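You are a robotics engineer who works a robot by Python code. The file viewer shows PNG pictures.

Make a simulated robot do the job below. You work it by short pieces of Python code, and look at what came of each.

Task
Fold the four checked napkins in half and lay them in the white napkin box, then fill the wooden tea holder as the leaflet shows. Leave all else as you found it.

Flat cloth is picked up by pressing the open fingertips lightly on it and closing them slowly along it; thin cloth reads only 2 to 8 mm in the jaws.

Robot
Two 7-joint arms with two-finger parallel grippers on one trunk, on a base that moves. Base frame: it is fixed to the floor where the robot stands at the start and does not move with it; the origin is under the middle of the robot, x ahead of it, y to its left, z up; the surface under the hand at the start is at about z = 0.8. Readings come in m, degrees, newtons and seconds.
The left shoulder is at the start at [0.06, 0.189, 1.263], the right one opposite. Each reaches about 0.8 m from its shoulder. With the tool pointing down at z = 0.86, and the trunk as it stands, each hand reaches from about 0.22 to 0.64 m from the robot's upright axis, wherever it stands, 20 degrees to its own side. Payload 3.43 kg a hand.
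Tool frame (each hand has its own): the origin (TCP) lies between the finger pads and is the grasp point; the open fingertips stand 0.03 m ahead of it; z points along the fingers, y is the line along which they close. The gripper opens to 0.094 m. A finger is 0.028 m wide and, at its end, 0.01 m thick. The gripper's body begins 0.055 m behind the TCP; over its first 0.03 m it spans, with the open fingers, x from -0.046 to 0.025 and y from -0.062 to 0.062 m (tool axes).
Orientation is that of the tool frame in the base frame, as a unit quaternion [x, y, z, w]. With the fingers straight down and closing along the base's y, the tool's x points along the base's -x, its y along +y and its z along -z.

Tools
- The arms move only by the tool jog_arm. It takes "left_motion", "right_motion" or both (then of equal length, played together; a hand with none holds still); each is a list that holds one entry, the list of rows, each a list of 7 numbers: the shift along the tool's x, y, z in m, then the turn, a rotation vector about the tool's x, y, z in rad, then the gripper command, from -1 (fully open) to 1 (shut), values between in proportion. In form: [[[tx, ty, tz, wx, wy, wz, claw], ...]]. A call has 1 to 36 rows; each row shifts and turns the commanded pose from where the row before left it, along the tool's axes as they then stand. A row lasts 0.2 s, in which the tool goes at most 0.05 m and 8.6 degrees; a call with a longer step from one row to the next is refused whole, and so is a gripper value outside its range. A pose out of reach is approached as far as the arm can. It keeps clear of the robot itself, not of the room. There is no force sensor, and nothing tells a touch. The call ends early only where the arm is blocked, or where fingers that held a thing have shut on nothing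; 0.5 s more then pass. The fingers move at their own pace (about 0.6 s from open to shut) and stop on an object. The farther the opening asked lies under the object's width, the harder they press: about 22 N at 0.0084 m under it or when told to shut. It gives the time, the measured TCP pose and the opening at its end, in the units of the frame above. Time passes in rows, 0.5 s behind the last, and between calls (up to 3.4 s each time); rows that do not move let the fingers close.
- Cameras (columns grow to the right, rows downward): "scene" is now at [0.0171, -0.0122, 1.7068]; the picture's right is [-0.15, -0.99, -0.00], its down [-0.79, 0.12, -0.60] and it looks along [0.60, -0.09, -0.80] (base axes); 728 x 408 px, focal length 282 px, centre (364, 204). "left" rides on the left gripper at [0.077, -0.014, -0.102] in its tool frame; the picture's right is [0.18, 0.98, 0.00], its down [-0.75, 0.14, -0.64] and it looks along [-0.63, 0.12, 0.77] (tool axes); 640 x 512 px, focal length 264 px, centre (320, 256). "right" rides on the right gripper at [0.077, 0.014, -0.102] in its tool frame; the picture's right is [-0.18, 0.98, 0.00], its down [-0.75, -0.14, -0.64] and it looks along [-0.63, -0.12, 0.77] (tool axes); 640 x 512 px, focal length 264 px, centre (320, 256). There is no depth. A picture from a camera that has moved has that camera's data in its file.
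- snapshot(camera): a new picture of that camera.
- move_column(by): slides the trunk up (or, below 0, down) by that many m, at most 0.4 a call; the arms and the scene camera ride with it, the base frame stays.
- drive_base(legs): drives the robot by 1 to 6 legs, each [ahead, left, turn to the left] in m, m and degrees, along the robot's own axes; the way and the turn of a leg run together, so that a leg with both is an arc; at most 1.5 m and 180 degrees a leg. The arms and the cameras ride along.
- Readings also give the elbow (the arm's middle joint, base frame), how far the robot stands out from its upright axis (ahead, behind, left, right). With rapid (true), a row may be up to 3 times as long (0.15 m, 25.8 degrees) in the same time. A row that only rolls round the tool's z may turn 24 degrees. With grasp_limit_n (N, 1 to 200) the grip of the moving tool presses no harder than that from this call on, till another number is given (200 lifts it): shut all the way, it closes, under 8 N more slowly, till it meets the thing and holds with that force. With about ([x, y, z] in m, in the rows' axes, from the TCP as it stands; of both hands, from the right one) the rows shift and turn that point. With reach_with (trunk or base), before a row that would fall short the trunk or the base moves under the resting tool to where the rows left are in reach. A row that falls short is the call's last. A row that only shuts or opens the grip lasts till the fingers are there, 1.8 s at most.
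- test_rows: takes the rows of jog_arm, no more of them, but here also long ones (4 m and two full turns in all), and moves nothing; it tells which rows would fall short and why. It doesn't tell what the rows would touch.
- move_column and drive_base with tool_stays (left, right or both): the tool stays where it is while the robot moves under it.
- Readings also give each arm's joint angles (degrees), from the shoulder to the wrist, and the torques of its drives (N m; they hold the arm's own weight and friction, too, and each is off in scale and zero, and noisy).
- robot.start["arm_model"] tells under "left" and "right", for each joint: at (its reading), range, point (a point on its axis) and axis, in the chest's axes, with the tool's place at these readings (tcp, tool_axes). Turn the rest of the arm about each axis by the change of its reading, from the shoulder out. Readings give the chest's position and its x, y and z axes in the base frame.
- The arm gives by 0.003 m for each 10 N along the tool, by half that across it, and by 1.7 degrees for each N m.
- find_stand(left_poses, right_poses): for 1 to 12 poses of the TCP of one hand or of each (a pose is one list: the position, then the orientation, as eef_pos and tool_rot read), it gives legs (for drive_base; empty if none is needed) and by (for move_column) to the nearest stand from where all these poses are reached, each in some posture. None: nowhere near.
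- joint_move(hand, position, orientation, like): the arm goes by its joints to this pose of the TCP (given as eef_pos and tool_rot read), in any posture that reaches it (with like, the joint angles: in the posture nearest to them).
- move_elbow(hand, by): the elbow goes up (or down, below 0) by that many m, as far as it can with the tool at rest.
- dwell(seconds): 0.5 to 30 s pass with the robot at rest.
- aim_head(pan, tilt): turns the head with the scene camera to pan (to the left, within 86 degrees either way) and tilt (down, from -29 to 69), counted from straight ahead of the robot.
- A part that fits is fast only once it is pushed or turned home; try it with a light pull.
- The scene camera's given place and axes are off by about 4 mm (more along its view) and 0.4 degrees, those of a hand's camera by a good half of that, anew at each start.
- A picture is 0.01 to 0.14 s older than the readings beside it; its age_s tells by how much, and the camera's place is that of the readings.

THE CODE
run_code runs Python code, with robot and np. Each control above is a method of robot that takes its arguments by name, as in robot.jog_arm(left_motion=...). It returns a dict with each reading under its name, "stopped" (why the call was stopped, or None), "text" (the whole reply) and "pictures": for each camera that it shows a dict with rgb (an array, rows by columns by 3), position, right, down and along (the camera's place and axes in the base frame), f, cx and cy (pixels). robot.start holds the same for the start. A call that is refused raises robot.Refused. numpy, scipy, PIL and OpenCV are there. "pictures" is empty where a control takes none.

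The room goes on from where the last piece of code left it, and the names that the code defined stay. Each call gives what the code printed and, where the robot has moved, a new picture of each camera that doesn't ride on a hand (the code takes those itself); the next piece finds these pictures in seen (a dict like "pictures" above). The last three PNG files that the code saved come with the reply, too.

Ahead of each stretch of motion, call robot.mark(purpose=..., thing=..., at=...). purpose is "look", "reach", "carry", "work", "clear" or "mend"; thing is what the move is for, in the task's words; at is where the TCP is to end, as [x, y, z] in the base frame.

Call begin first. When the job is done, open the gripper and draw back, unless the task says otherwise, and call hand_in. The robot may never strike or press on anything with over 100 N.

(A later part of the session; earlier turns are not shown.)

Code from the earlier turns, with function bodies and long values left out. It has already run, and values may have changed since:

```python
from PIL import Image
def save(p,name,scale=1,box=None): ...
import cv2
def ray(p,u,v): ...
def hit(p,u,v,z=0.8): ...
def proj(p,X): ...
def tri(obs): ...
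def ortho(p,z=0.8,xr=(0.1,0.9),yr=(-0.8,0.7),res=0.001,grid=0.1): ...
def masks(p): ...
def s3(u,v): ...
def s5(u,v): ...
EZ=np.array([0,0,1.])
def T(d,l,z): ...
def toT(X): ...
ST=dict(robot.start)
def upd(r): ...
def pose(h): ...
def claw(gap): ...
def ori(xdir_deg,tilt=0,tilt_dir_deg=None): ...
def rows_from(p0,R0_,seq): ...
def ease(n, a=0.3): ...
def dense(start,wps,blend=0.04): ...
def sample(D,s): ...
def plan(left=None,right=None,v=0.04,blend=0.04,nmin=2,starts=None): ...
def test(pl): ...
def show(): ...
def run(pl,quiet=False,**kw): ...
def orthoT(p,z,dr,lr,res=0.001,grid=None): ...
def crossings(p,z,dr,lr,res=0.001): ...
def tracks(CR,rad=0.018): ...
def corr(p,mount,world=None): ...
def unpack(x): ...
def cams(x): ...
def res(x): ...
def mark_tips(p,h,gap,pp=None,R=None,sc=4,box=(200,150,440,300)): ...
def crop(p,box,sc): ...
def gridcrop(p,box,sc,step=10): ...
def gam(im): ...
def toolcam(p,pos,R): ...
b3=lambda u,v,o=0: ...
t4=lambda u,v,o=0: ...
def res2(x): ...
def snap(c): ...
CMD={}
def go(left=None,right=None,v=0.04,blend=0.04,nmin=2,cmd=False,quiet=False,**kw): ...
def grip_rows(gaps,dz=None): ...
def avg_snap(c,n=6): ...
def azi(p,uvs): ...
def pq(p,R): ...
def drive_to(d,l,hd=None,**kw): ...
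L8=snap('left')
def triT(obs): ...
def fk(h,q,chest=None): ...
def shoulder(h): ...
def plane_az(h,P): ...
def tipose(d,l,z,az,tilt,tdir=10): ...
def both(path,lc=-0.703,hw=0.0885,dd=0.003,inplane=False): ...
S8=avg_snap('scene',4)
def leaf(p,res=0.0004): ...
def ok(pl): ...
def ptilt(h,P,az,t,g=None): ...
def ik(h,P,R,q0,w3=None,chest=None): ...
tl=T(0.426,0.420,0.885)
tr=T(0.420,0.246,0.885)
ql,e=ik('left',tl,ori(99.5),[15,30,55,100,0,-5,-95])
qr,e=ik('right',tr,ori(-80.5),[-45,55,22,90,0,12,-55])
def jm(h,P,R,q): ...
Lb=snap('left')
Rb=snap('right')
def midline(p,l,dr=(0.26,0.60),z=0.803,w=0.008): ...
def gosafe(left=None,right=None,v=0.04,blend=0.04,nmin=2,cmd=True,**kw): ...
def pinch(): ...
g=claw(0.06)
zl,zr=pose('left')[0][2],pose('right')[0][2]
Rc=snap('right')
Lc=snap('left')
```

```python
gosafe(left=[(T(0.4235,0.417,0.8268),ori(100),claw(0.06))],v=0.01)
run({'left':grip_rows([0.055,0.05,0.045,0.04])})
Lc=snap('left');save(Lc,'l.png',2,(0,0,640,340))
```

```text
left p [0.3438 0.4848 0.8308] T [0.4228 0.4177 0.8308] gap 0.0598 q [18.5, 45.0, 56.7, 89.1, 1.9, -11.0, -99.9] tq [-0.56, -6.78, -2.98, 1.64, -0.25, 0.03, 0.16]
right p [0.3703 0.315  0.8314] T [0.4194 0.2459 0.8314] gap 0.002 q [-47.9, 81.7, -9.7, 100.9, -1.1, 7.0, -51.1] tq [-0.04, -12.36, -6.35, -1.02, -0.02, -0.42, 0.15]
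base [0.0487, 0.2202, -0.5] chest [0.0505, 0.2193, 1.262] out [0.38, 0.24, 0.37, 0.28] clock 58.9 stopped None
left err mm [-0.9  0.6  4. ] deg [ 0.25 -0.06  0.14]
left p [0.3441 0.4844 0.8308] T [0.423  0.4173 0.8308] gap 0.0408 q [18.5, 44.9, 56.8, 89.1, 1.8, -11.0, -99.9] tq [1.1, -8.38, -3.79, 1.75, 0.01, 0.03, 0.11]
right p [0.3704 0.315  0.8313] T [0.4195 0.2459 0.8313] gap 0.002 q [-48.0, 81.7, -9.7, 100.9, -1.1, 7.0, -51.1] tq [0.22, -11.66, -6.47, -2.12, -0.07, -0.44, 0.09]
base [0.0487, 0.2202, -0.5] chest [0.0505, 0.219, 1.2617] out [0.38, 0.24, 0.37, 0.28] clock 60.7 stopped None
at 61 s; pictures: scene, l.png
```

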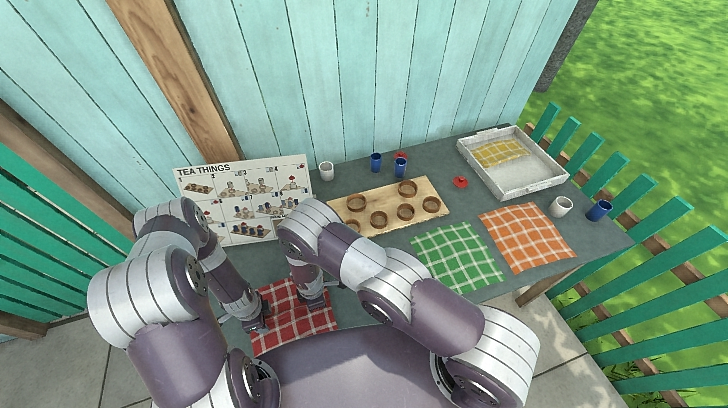

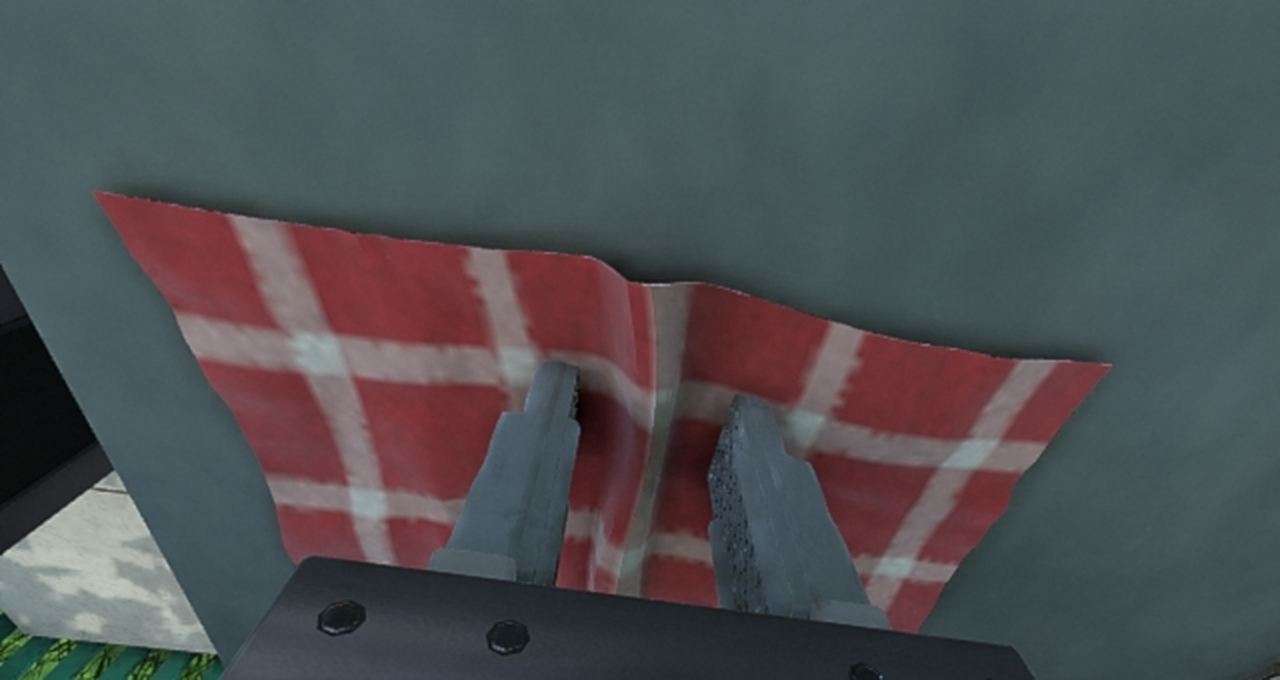

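```python
run({'left':grip_rows([0.034,0.028,0.022,0.017,0.012,None])})
Lc=snap('left');save(Lc,'l0.png',2,(0,0,640,340))
if ST['left_finger_gap']>0.0015:
    robot.mark(purpose='work',thing='red checked napkin',at=list(map(float,T(0.5,0.25,1.05))))
    gosafe(left=[(T(0.4235,0.418,0.87),ori(100)),(T(0.43,0.419,0.97),ori(100)),(T(0.505,0.34,1.05),ori(100))],right=[(T(0.420,0.246,0.87),ori(-80)),(T(0.425,0.245,0.97),ori(-80)),(T(0.499,0.166,1.05),ori(-80))],v=0.03,blend=0.03)
    Lc=snap('left');Rc=snap('right');Sc=snap('scene')
    Image.fromarray(np.hstack([crop(Lc,(160,20,480,320),2),crop(Rc,(160,20,480,320),2)])).save('a.png');save(Sc,'s.png',6,(220,200,400,320))
```

```text
left p [0.3429 0.4839 0.8307] T [0.4217 0.417  0.8307] gap 0.0037 q [18.5, 44.8, 56.9, 89.2, 1.6, -11.2, -99.7] tq [0.98, -8.73, -4.17, 1.69, 0.08, -0.04, 0.18]
right p [0.3704 0.3149 0.8313] T [0.4195 0.2458 0.8313] gap 0.002 q [-48.0, 81.7, -9.7, 100.9, -1.1, 7.0, -51.1] tq [0.14, -11.52, -6.03, -1.83, -0.14, -0.52, 0.11]
base [0.0487, 0.2202, -0.5] chest [0.0505, 0.2188, 1.2617] out [0.38, 0.24, 0.37, 0.28] clock 67.7 stopped None
left p [0.438  0.4213 1.0508] T [0.5045 0.3388 1.0508] gap 0.002 q [3.0, 17.1, 31.1, 109.2, 1.0, 22.3, -83.7] tq [3.15, -9.17, -7.8, -1.17, -0.36, 0.38, 0.08]
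right p [0.4625 0.2497 1.0509] T [0.4988 0.1656 1.0509] gap 0.002 q [-32.3, 50.5, -14.4, 112.8, 0.3, 30.6, -68.1] tq [2.3, -12.3, -7.07, -2.16, -0.72, 0.41, 0.1]
base [0.0487, 0.2202, -0.5] chest [0.0523, 0.2189, 1.2613] out [0.47, 0.24, 0.31, 0.28] clock 70.8 stopped None
left err mm [-0.3 -1.2  0.8] deg [-0.31 -0.19 -0.18]
right err mm [-0.1 -0.4  0.9] deg [ 0.35 -0.29 -0.18]
at 71 s; pictures: scene, l0.png, a.png, s.png
```

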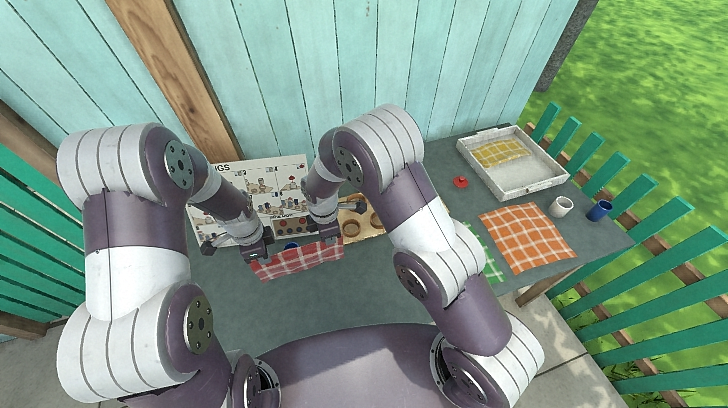

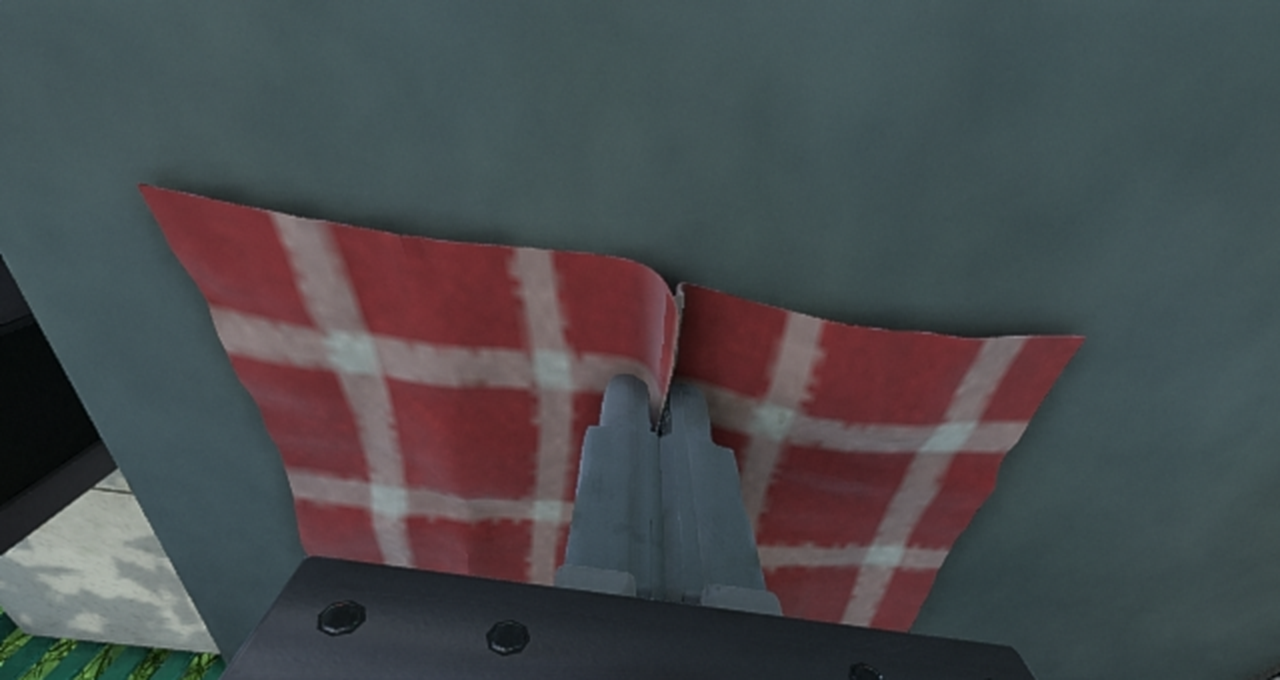

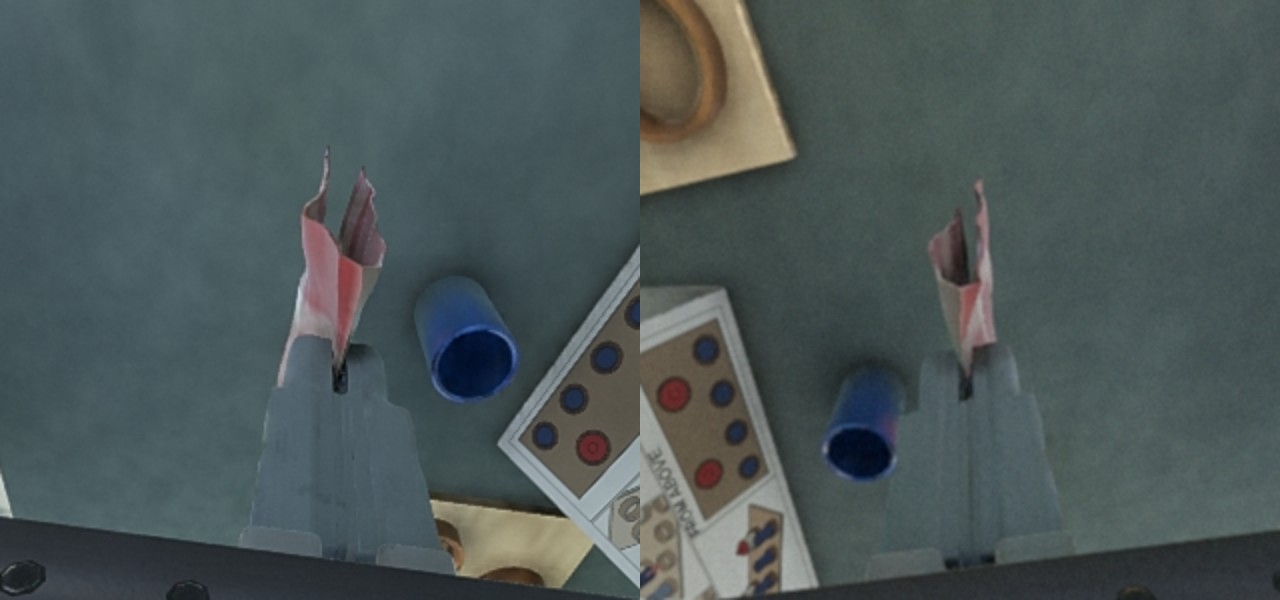

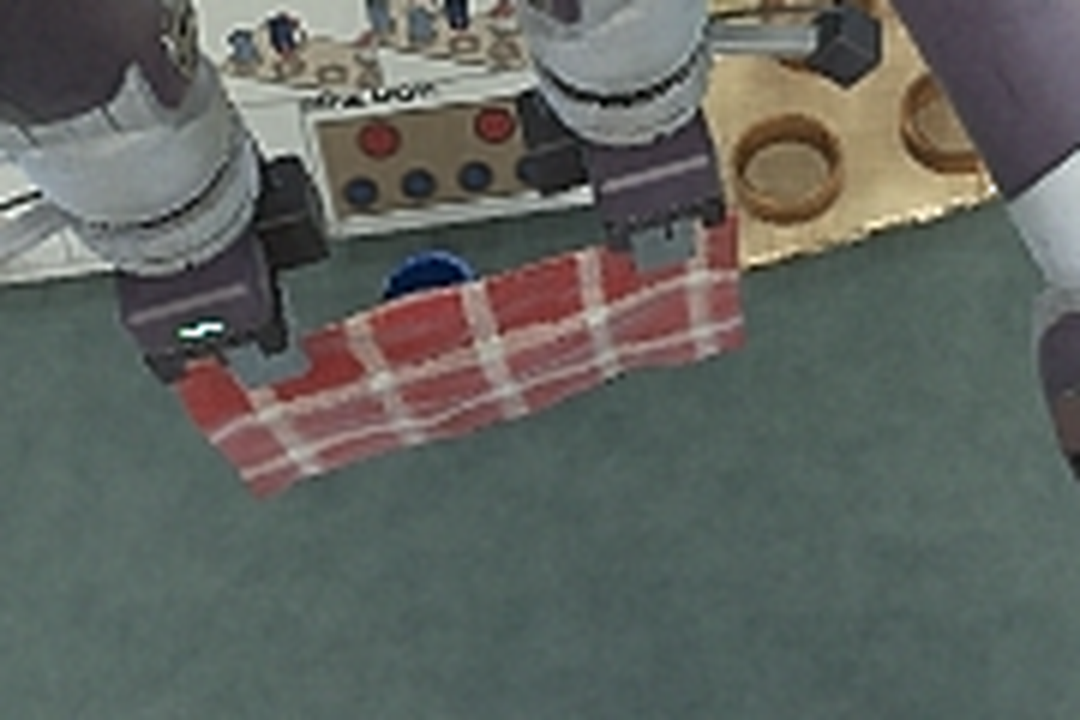

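```python
robot.mark(purpose='carry',thing='red checked napkin to the white napkin box',at=list(map(float,T(0.762,-0.703,0.863))))
r=drive_to(0.22,-0.52,0.0)
F=0.816
path=[(0.80,1.01,20,None),(0.875,F+0.140,40,None)]
gosafe(**both(path,lc=-0.700,hw=0.085,inplane=True),v=0.04)
L9=snap('left');R9=snap('right');S6=avg_snap('scene',2)
Image.fromarray(np.vstack([crop(L9,(80,0,560,320),2),crop(R9,(80,0,560,320),2)])).save('a.png')
```

```text
leg [ 0.264 -0.692  0.5  ]
left p [ 0.6952 -0.2623  1.0507] T [ 0.6391 -0.379   1.0507] gap 0.002 q [3.1, 17.1, 31.1, 109.2, 1.0, 22.3, -83.7] tq [3.07, -8.95, -8.0, -1.25, -0.33, 0.34, 0.14]
right p [ 0.7214 -0.4333  1.0514] T [ 0.6352 -0.552   1.0514] gap 0.002 q [-32.4, 50.4, -14.4, 112.9, 0.2, 30.6, -67.9] tq [2.51, -11.57, -7.43, -2.51, -0.62, 0.48, 0.07]
base [0.3107, -0.4717, 0.2] chest [0.3121, -0.4689, 1.2614] out [0.47, 0.25, 0.31, 0.28] clock 75.1 stopped None
base T [ 0.2241 -0.5185  0.    ]
left p [ 0.9529 -0.4573  0.979 ] T [ 0.859  -0.6158  0.979 ] gap 0.002 q [-24.0, 52.8, 41.4, 42.7, -69.4, 22.4, 4.9] tq [1.42, -15.73, -10.81, -2.84, -0.16, 0.42, 0.1]
right p [ 0.9769 -0.6237  0.9792] T [ 0.8538 -0.7839  0.9792] gap 0.002 q [-3.1, 71.7, -9.8, 88.3, -0.3, -10.4, -96.2] tq [0.12, -16.64, -9.86, -3.86, -0.04, -1.05, 0.12]
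base [0.3108, -0.4717, 0.2] chest [0.3139, -0.472, 1.2616] out [0.7, 0.25, 0.28, 0.27] clock 79.0 stopped None
left err mm [ 0.4 -0.8  0. ] deg [ 0.07  0.25 -0.04]
right err mm [ 1.1 -1.   0.2] deg [ 0.18  0.05 -0.09]
at 79 s; pictures: scene, a.png
```

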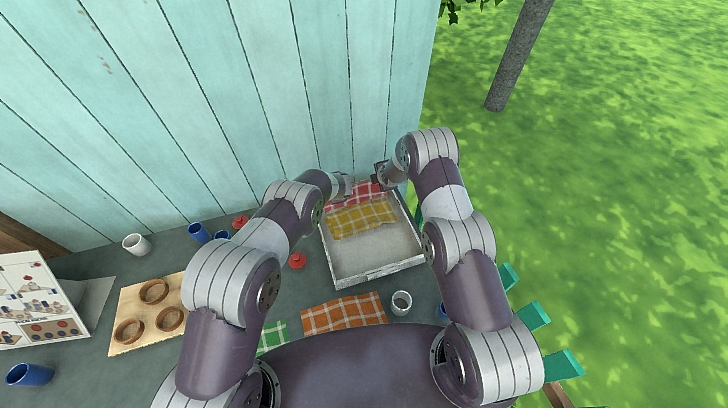

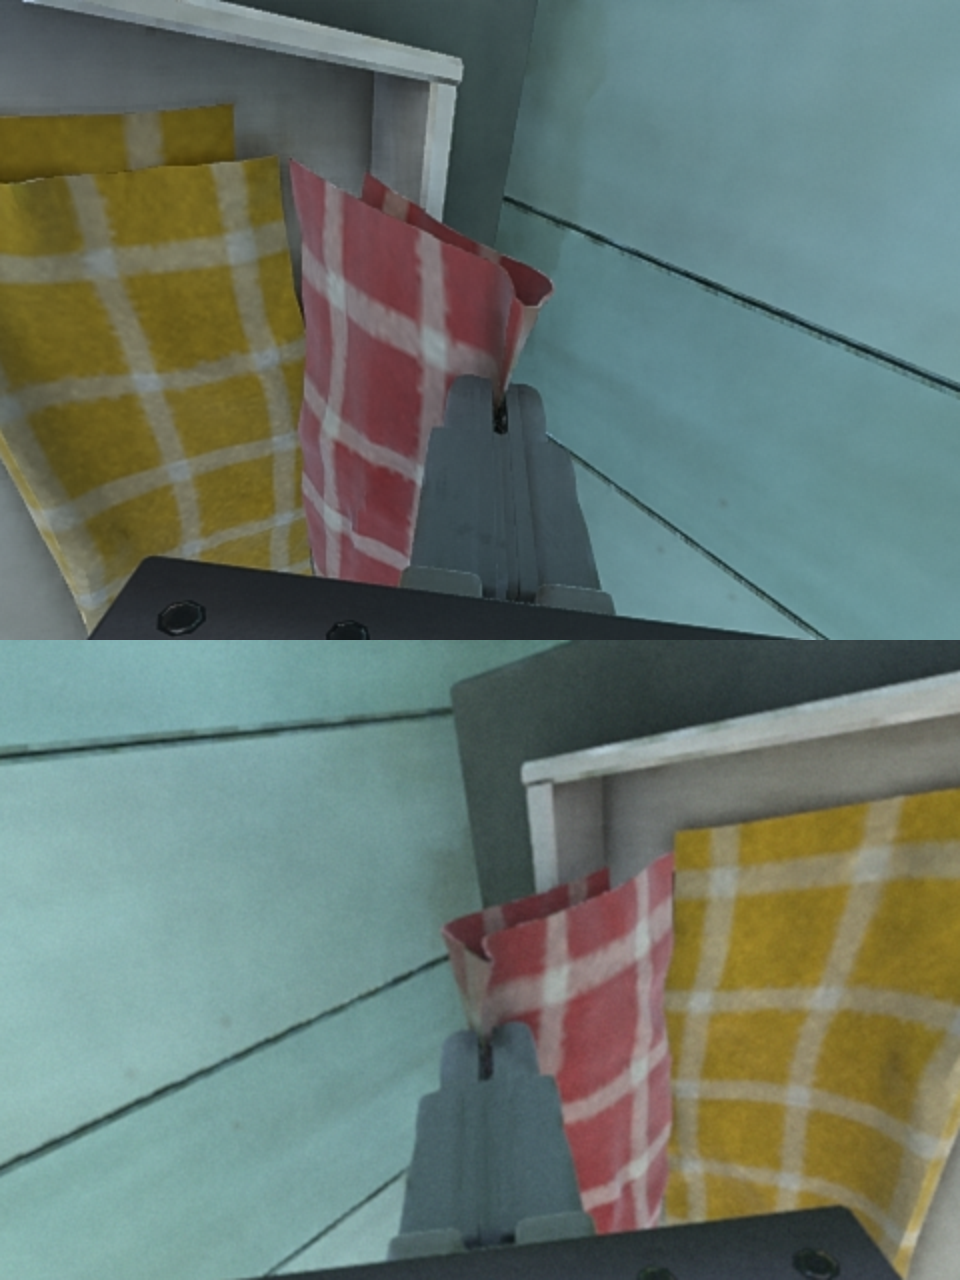

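```python
for z in(0.845,0.855,0.865):
    print(z,[toT(hit(L9,80+u/2,v/2,z)).round(3) for u,v in[(290,158),(365,172)]],[toT(hit(R9,80+u/2,(v-640)/2,z)).round(3) for u,v in[(674,852),(608,868)]])
print('yellow corners',[toT(hit(L9,80+u/2,v/2,0.813)).round(3) for u,v in[(232,103),(278,156)]],toT(hit(R9,80+676/2,(832-640)/2,0.813)))
save(S6,'s.png',8,(300,160,440,260))
```

```text
0.845 [array([ 0.872, -0.574,  0.845]), array([ 0.901, -0.577,  0.845])] [array([ 0.872, -0.821,  0.845]), array([ 0.899, -0.817,  0.845])]
0.855 [array([ 0.868, -0.573,  0.855]), array([ 0.895, -0.575,  0.855])] [array([ 0.867, -0.822,  0.855]), array([ 0.893, -0.818,  0.855])]
0.865 [array([ 0.863, -0.571,  0.865]), array([ 0.889, -0.573,  0.865])] [array([ 0.863, -0.824,  0.865]), array([ 0.888, -0.82 ,  0.865])]
yellow corners [array([ 0.866, -0.565,  0.813]), array([ 0.882, -0.579,  0.813])] [ 0.8855 -0.8228  0.813 ]
at 79 s; pictures: s.png
```

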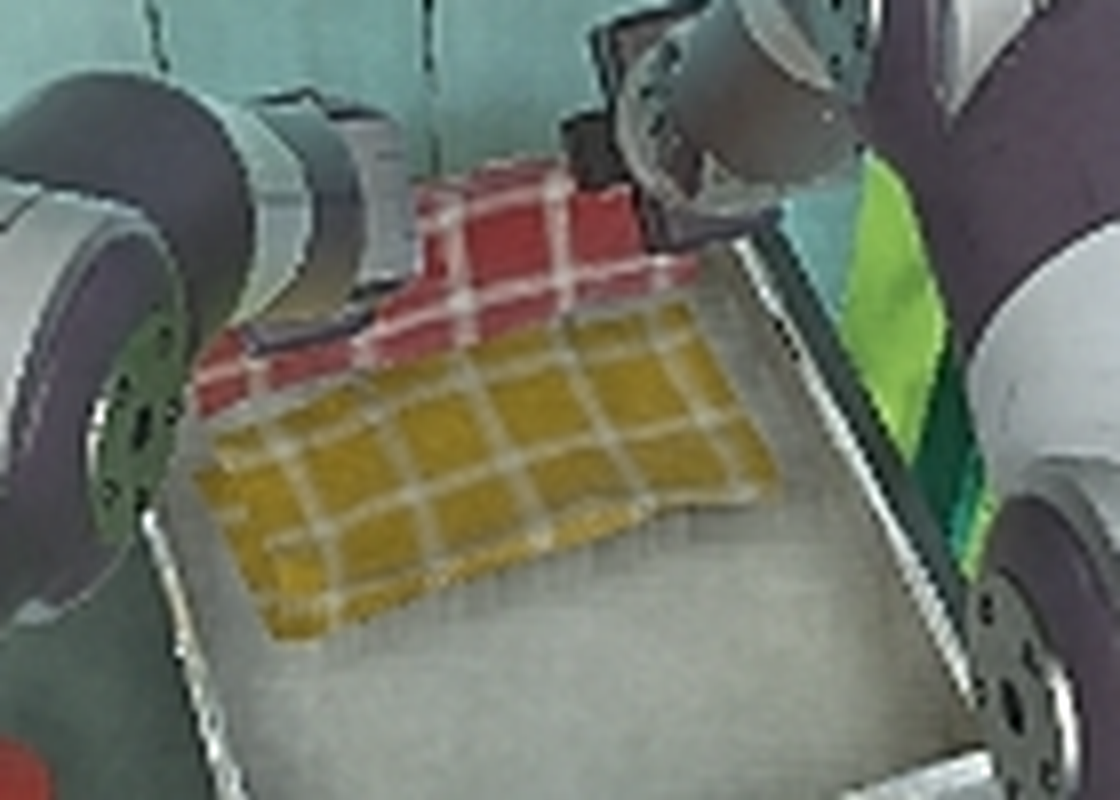

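```python
path=[(0.888,F+0.125,40,None),(0.902,F+0.102,40,None),(0.862,F+0.076,42,None),(0.82,F+0.048,44,None),(0.783,F+0.025,45,None)]
gosafe(**both(path,lc=-0.700,hw=0.085,inplane=True),v=0.02,blend=0.008)
La=snap('left');Ra=snap('right');S7=avg_snap('scene',2)
Image.fromarray(np.vstack([crop(La,(80,0,560,320),2),crop(Ra,(80,0,560,320),2)])).save('a.png');save(S7,'s.png',8,(300,160,440,260))
```

```text
left p [ 0.8608 -0.4736  0.8618] T [ 0.7655 -0.6159  0.8618] gap 0.002 q [-32.2, 58.0, 75.0, 12.9, -94.8, 28.3, 37.8] tq [0.71, -13.12, -8.09, -2.64, -0.17, 0.71, 0.06]
right p [ 0.8845 -0.6397  0.862 ] T [ 0.76   -0.7836  0.862 ] gap 0.002 q [-1.8, 79.8, 2.5, 94.9, -0.7, -42.5, -97.2] tq [-0.3, -14.38, -7.94, -2.24, 0.06, -0.95, 0.05]
base [0.3108, -0.4717, 0.2] chest [0.3134, -0.4722, 1.2616] out [0.6, 0.25, 0.28, 0.28] clock 83.4 stopped None
left err mm [ 0.8 -0.7 -0.4] deg [-0.1   0.09 -0.03]
right err mm [ 1.2 -1.2 -0.2] deg [ 0.25 -0.2   0.12]
at 83 s; pictures: scene, a.png, s.png
```

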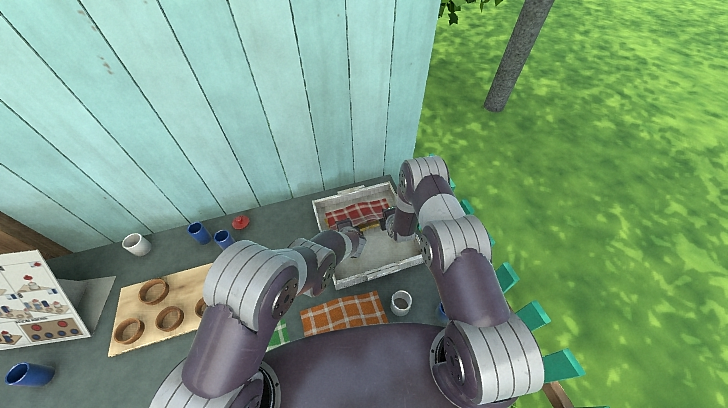

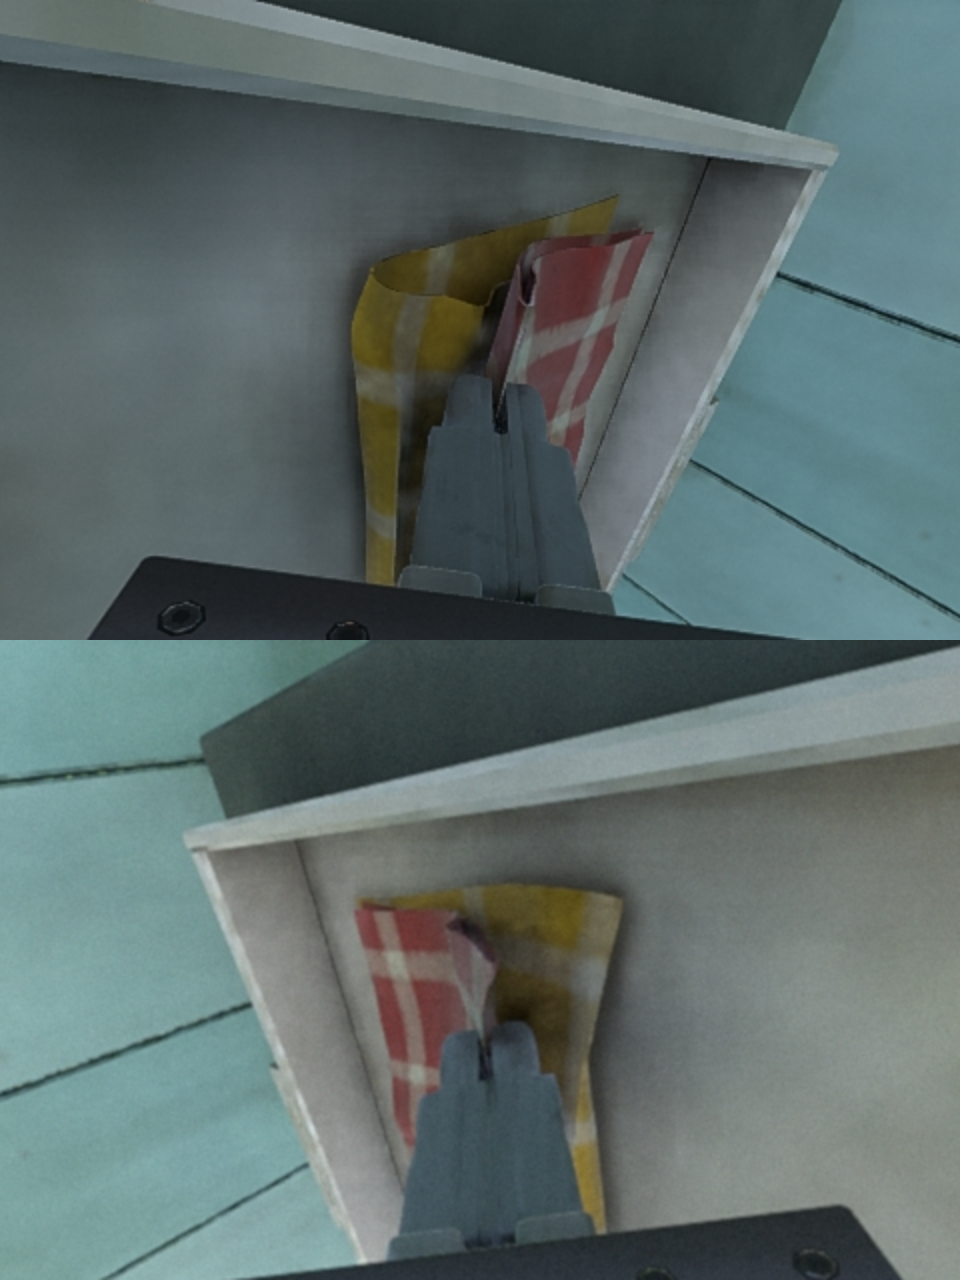

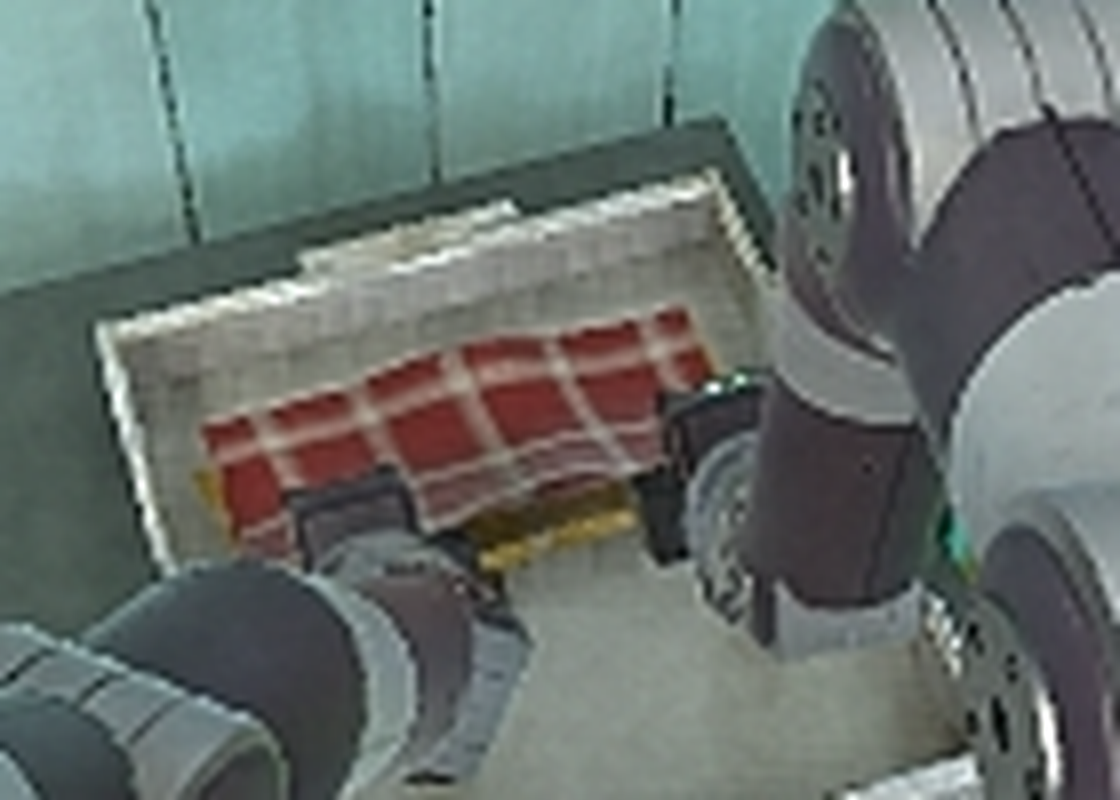

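```python
robot.mark(purpose='clear',thing='red checked napkin',at=list(map(float,T(0.66,-0.69,0.97))))
run({'left':grip_rows([0.022]),'right':grip_rows([0.022])},quiet=True)
g=claw(0.022)
path=[(0.745,F+0.05,45,g),(0.71,F+0.10,30,claw(0.04)),(0.685,F+0.12,15,claw(0.05)),(0.665,F+0.125,0,claw(0.06))]
gosafe(**both(path,lc=-0.700,hw=0.085,inplane=True),v=0.035,blend=0.015)
La=snap('left');Ra=snap('right')
Image.fromarray(np.hstack([orthoT(p,0.82,(0.56,0.96),(-0.88,-0.52),res=0.0006,grid=0.05) for p in(La,Ra)])).save('box2.png')
Image.fromarray(np.hstack([La['rgb'],Ra['rgb']])).save('b.png')
```

```text
left p [ 0.7649 -0.4919  0.9713] T [ 0.6679 -0.6173  0.9713] gap 0.0612 q [-28.4, 44.1, 29.0, 74.9, -0.2, 31.8, -51.9] tq [1.38, -14.07, -9.38, -1.74, 0.09, 0.14, 0.14]
right p [ 0.7897 -0.6596  0.9708] T [ 0.6632 -0.7867  0.9708] gap 0.0585 q [0.3, 57.5, -4.7, 105.1, 0.7, 21.8, -100.7] tq [-0.2, -13.1, -8.14, -2.97, -0.03, -0.25, 0.08]
base [0.3108, -0.4717, 0.2] chest [0.3133, -0.4722, 1.2615] out [0.53, 0.25, 0.28, 0.3] clock 86.4 stopped None
left err mm [ 0.3 -2.2  0.3] deg [ 0.16  0.01 -0.02]
right err mm [ 1.4 -1.5 -0.2] deg [ 0.34 -0.13 -0.02]
at 86 s; pictures: scene, box2.png, b.png
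```

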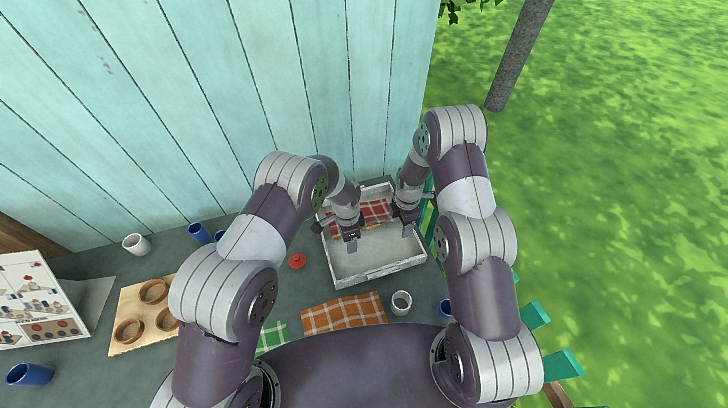

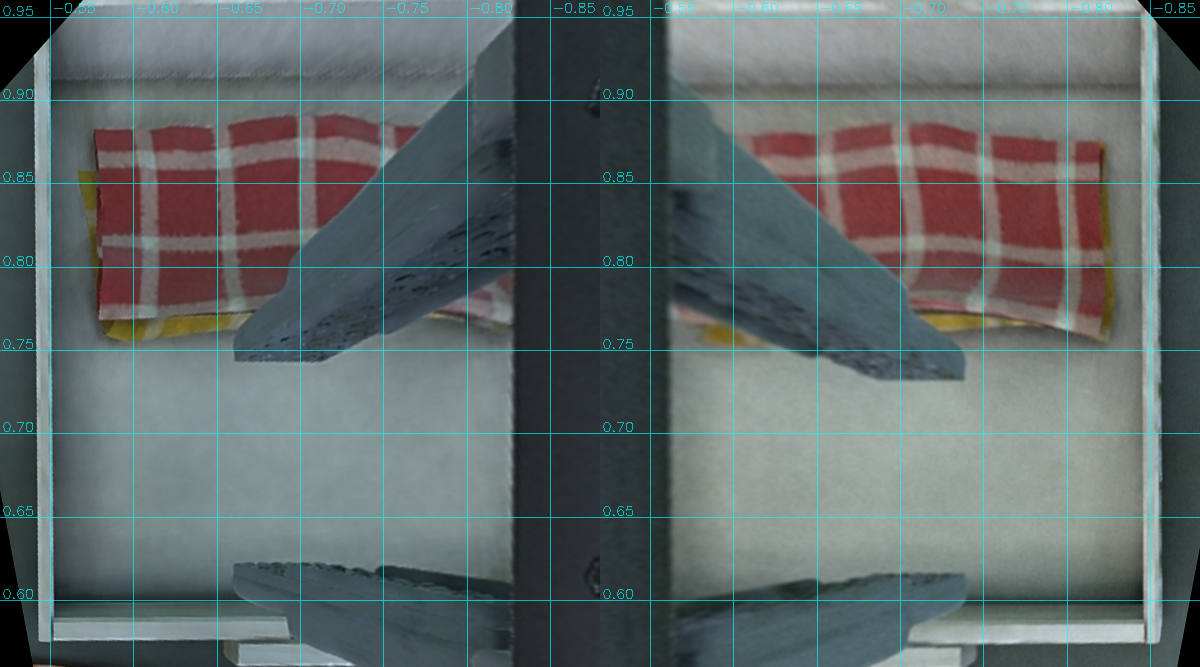

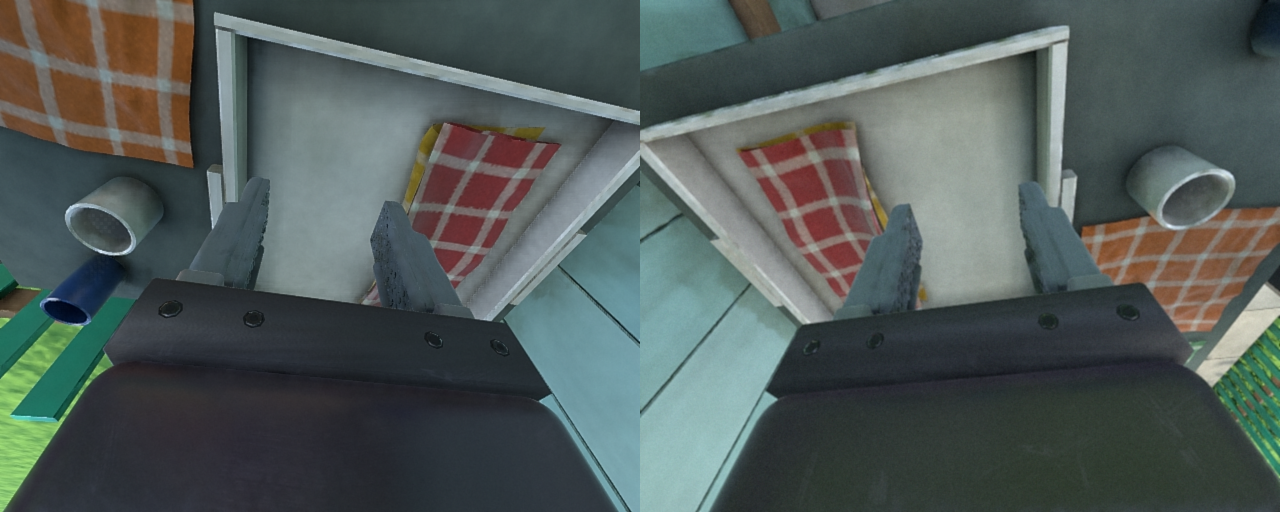

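```python
robot.mark(purpose='reach',thing='green checked napkin',at=list(map(float,T(0.423,-0.24,0.831))))
r=drive_to(0.12,-0.47,0.0)
Sg=avg_snap('scene',2)
Image.fromarray(np.vstack([orthoT(p,0.803,(0.27,0.58),(-0.70,-0.08),res=0.0006,grid=0.05) for p in(S8,L8)])).save('a.png')
g=claw(0.06)
kw=dict(left=[(T(0.45,-0.20,0.93),ori(100),g),(T(0.427,-0.158,0.885),ori(100),g)],right=[(T(0.445,-0.372,0.93),ori(-80),g),(T(0.420,-0.330,0.885),ori(-80),g)])
print(ok(plan(**kw)))
kw2=dict(left=kw['left']+[(T(0.427,-0.158,0.827),)],right=kw['right']+[(T(0.42,-0.330,0.828),)])
print(ok(plan(**kw2)))
```

```text
leg [-0.111  0.03  -0.2  ]
left p [ 0.6546 -0.4643  0.9711] T [ 0.564  -0.5709  0.9711] gap 0.0612 q [-28.3, 44.1, 29.1, 74.9, -0.2, 31.8, -51.9] tq [1.7, -14.07, -9.85, -2.06, 0.11, 0.15, 0.14]
right p [ 0.6785 -0.6323  0.9709] T [ 0.5584 -0.7405  0.9709] gap 0.0585 q [0.3, 57.6, -4.7, 105.0, 0.7, 21.8, -100.6] tq [0.05, -13.09, -8.17, -2.89, -0.03, -0.06, 0.09]
base [0.1979, -0.4409, -0.1] chest [0.203, -0.4421, 1.2616] out [0.53, 0.26, 0.28, 0.3] clock 88.2 stopped None
base T [ 0.1183 -0.4686  0.    ]
True
True
at 88 s; pictures: scene, a.png
```

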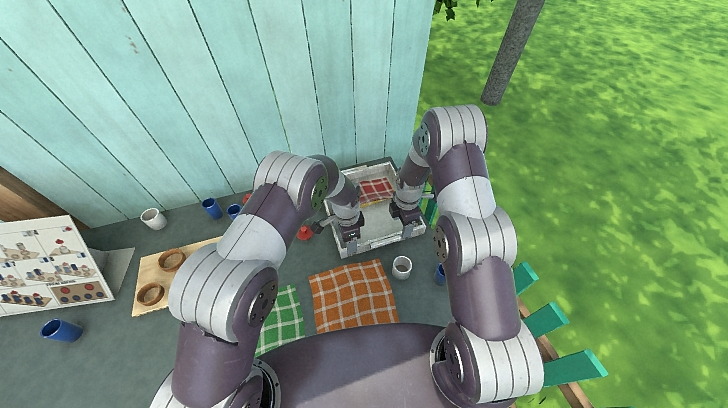

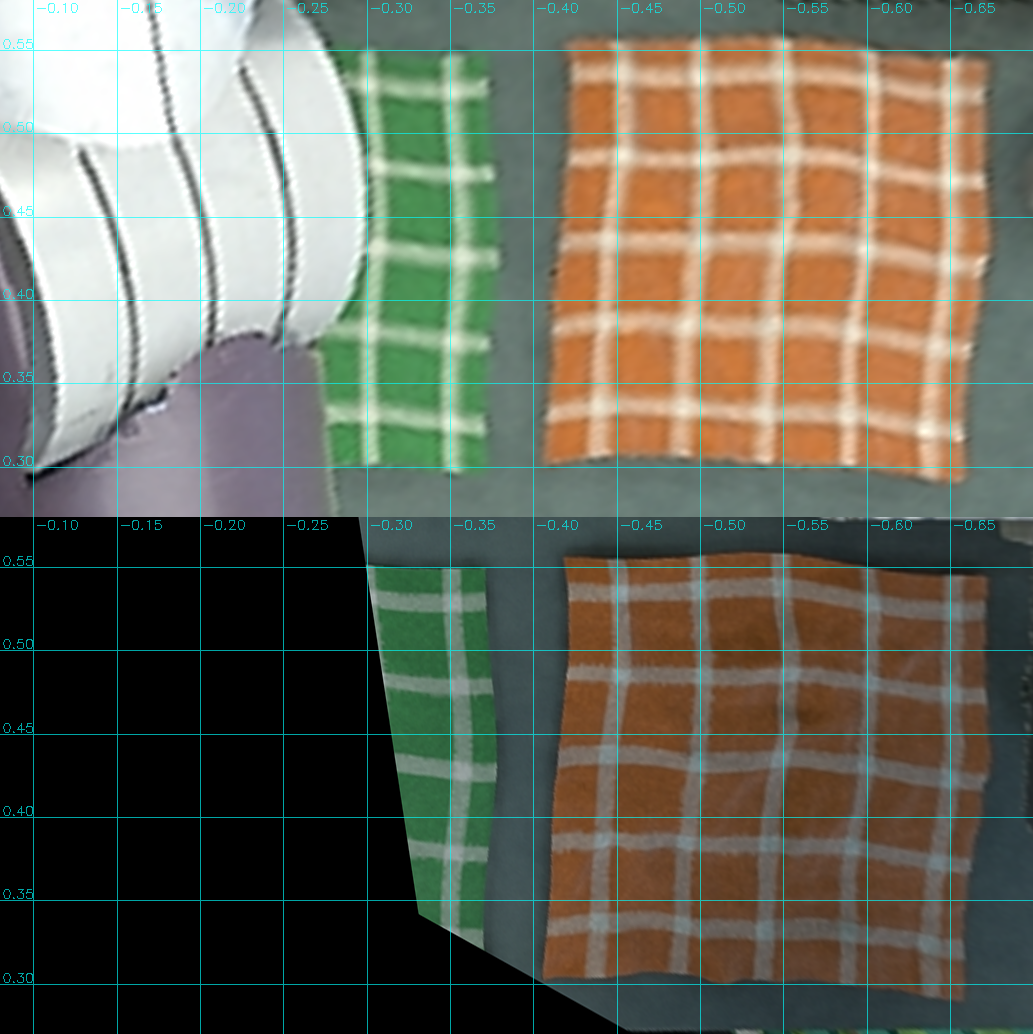

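```python
gosafe(**kw,cmd=False)
Lb=snap('left');Rb=snap('right')
Image.fromarray(np.hstack([orthoT(p,0.803,(0.27,0.58),(-0.40,-0.08),res=0.0005,grid=0.05) for p in(Lb,Rb)])).save('a.png')
for p,l in((Lb,-0.165),(Rb,-0.325)): a,b=midline(p,l,dr=(0.28,0.58));print(a,b,(a+b)/2)
```

```text
left p [ 0.4482 -0.0809  0.885 ] T [ 0.4273 -0.1575  0.885 ] gap 0.0612 q [42.2, 21.6, 73.3, 84.4, -26.4, 0.7, -96.0] tq [1.41, -8.47, -7.06, 0.74, 0.07, 0.07, 0.12]
right p [ 0.4714 -0.2527  0.8849] T [ 0.4204 -0.3307  0.8849] gap 0.0585 q [-61.0, 71.4, -2.1, 91.9, -0.8, 18.8, -38.3] tq [-0.35, -14.76, -8.2, -2.49, -0.06, -0.17, 0.11]
base [0.198, -0.441, -0.1] chest [0.2019, -0.439, 1.2616] out [0.32, 0.26, 0.46, 0.28] clock 92.4 stopped None
left err mm [0.3 0.6 0. ] deg [ 0.15  0.18 -0.34]
right err mm [ 0.5 -0.6 -0.1] deg [-0.31 -0.19 -0.02]
0.5509999999999999 0.30399999999999994 0.42749999999999994
0.5409999999999999 0.29599999999999993 0.4184999999999999
at 92 s; pictures: scene, a.png
```

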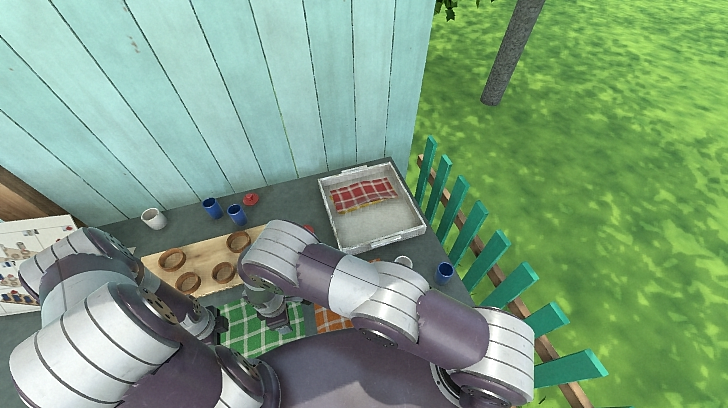

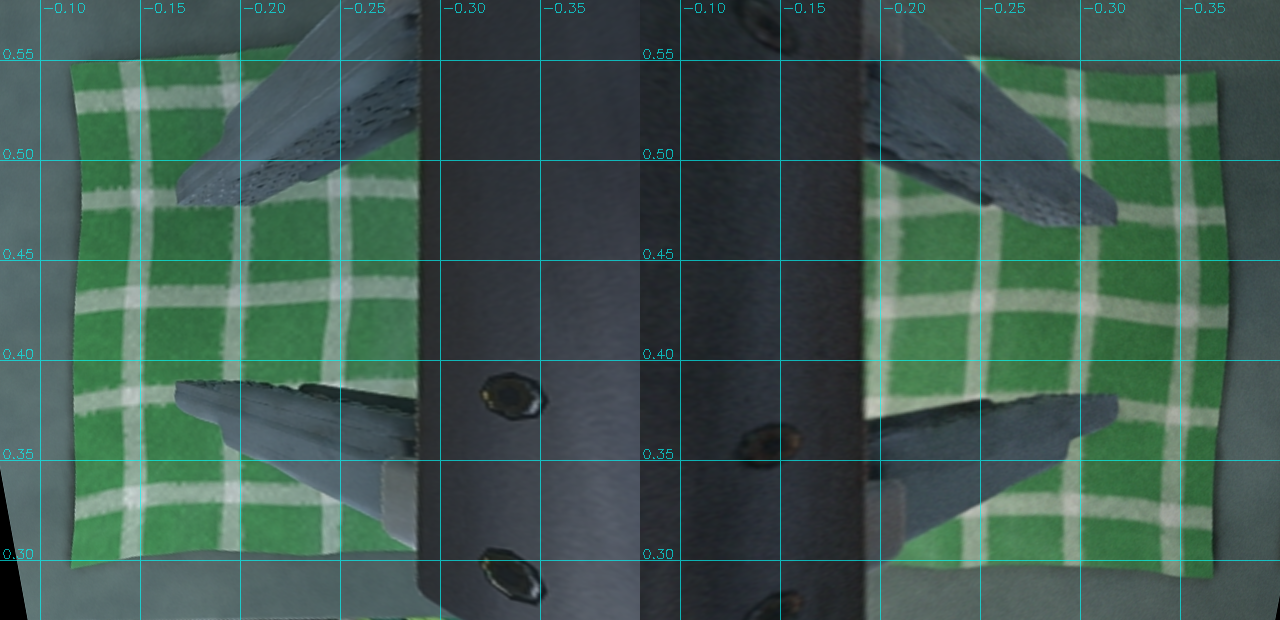

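```python
gosafe(left=[(T(0.427,-0.161,0.85),ori(100),g),(T(0.427,-0.161,0.8268),ori(100),g)],right=[(T(0.4195,-0.334,0.85),ori(-80),g),(T(0.4195,-0.334,0.8285),ori(-80),g)],v=0.015)
robot.mark(purpose='work',thing='green checked napkin',at=list(map(float,T(0.5,-0.35,1.03))))
gs=[0.055,0.05,0.045,0.04,0.035]
run({'left':grip_rows(gs),'right':grip_rows(gs)})
Lc=snap('left');Rc=snap('right')
Image.fromarray(np.vstack([crop(Lc,(80,60,560,320),2),crop(Rc,(80,60,560,320),2)])).save('a.png')
```

```text
left p [ 0.4486 -0.0847  0.831 ] T [ 0.4271 -0.1613  0.831 ] gap 0.0592 q [41.6, 29.9, 82.6, 66.8, -26.9, 0.4, -94.8] tq [1.52, -6.14, -3.61, 0.72, 0.19, 0.01, 0.26]
right p [ 0.472  -0.2562  0.8315] T [ 0.4203 -0.3343  0.8315] gap 0.0605 q [-60.6, 80.0, -1.1, 84.3, 0.0, 16.9, -39.5] tq [-0.86, -11.91, -5.73, -1.01, 0.01, -0.11, 0.13]
base [0.198, -0.441, -0.2] chest [0.2011, -0.4405, 1.2616] out [0.32, 0.26, 0.46, 0.28] clock 94.1 stopped None
left err mm [ 0.1 -0.3  4.2] deg [ 0.25 -0.06 -0.02]
right err mm [ 0.9 -0.1  3. ] deg [-0.26  0.22 -0.02]
STOPPED clock: 97.1
left_eef_pos: [0.4483, -0.0833, 0.8313]
left_tool_rot: [0.642, 0.767, -0.002, 0.002]
left_finger_gap: 0.0343
left_joint angles: [42.1, 31.4, 79.6, 69.5, -27.1, -0.4, -94.9]
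left_joint torques: [0.74, -8.99, -5.14, 0.83, 0.18, -0.13, 0.13]
left_elbow: [0.4231, -0.106, 1.3079]
right_eef_pos: [0.4705, -0.2556, 0.8314]
right_tool_rot: [0.766, -0.643, 0.0, 0.003]
right_finger_gap: 0.0343
right_joint angles: [-60.7, 79.7, -0.9, 84.7, 0.1, 16.6, -39.4]
right_joint torques: [0.52, -14.47, -7.77, -1.95, -0.13, -0.39, 0.09]
right_elbow: [0.4168, -0.352, 1.287]
left joints allow a turn about the tool's z of: [210.0, -360.0]
right joints allow a turn about the tool's z of: [210.0, -130.0]
trunk travel left (down, up): [-0.834, 0.156]
robot x, y, heading: [0.198, -0.441, -0.2]
stands out: [0.32, 0.26, 0.46, 0.28]
chest position: [0.2014, -0.4393, 1.2613]
chest axes: [[1.0, -0.0009, -0.0005], [0.0009, 1.0, -0.0015], [0.0005, 0.0015, 1.0]]
head pan, tilt: [-8.6, 52.8]
stopped in row 5 (left hand): the held thing left the tool; the commanded pose is now the measured one
left p [ 0.4483 -0.0833  0.8313] T [ 0.427  -0.1599  0.8313] gap 0.0343 q [42.1, 31.4, 79.6, 69.5, -27.1, -0.4, -94.9] tq [0.74, -8.99, -5.14, 0.83, 0.18, -0.13, 0.13]
right p [ 0.4705 -0.2556  0.8314] T [ 0.419  -0.3334  0.8314] gap 0.0343 q [-60.7, 79.7, -0.9, 84.7, 0.1, 16.6, -39.4] tq [0.52, -14.47, -7.77, -1.95, -0.13, -0.39, 0.09]
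base [0.198, -0.441, -0.2] chest [0.2014, -0.4393, 1.2613] out [0.32, 0.26, 0.46, 0.28] clock 97.1 stopped stopped in row 5 (left hand): the held thing left the tool; the commanded pose is now the measured one
at 97 s; pictures: scene, a.png
```

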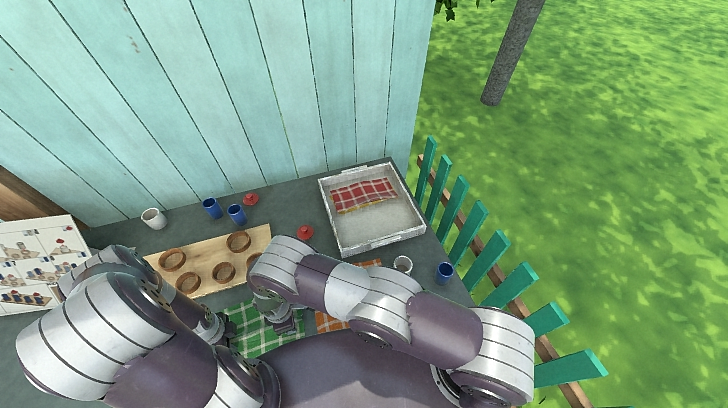

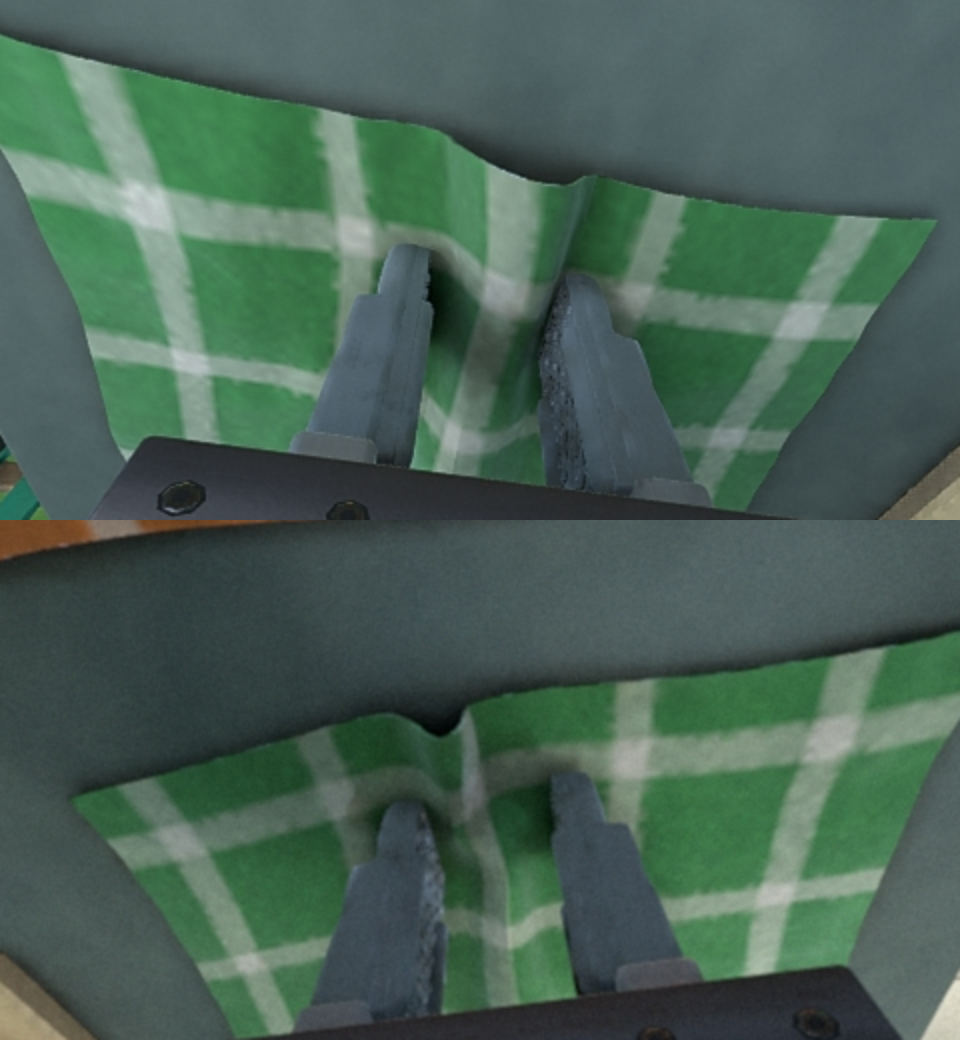

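```python
CMD.clear()
gs=[0.034,0.028,0.022,0.017,0.012,None]
r=run({'left':grip_rows(gs,[0.003,0,0,0,0,0]),'right':grip_rows(gs,[0.0025,0,0,0,0,0])})
for h,dz in(('left',0.003),('right',0.0025)):
    p,R=pose(h);CMD[h]=(p-EZ*(0 if r['stopped'] else dz),R)
Lc=snap('left');Rc=snap('right')
Image.fromarray(np.vstack([crop(Lc,(80,60,560,320),2),crop(Rc,(80,60,560,320),2)])).save('a.png')
```

```text
left p [ 0.449  -0.0832  0.8313] T [ 0.4277 -0.1599  0.8313] gap 0.0109 q [42.1, 31.5, 79.6, 69.2, -27.1, -0.5, -95.0] tq [1.9, -6.63, -4.15, 1.25, 0.05, 0.11, 0.14]
right p [ 0.4711 -0.2553  0.8314] T [ 0.4196 -0.3332  0.8314] gap 0.0041 q [-60.7, 79.9, -0.9, 84.4, 0.0, 16.8, -39.4] tq [-0.49, -11.61, -5.89, -0.44, 0.1, 0.23, 0.13]
base [0.198, -0.441, -0.1] chest [0.2011, -0.4403, 1.2615] out [0.32, 0.26, 0.46, 0.28] clock 103.9 stopped None
at 104 s; pictures: scene, a.png
```

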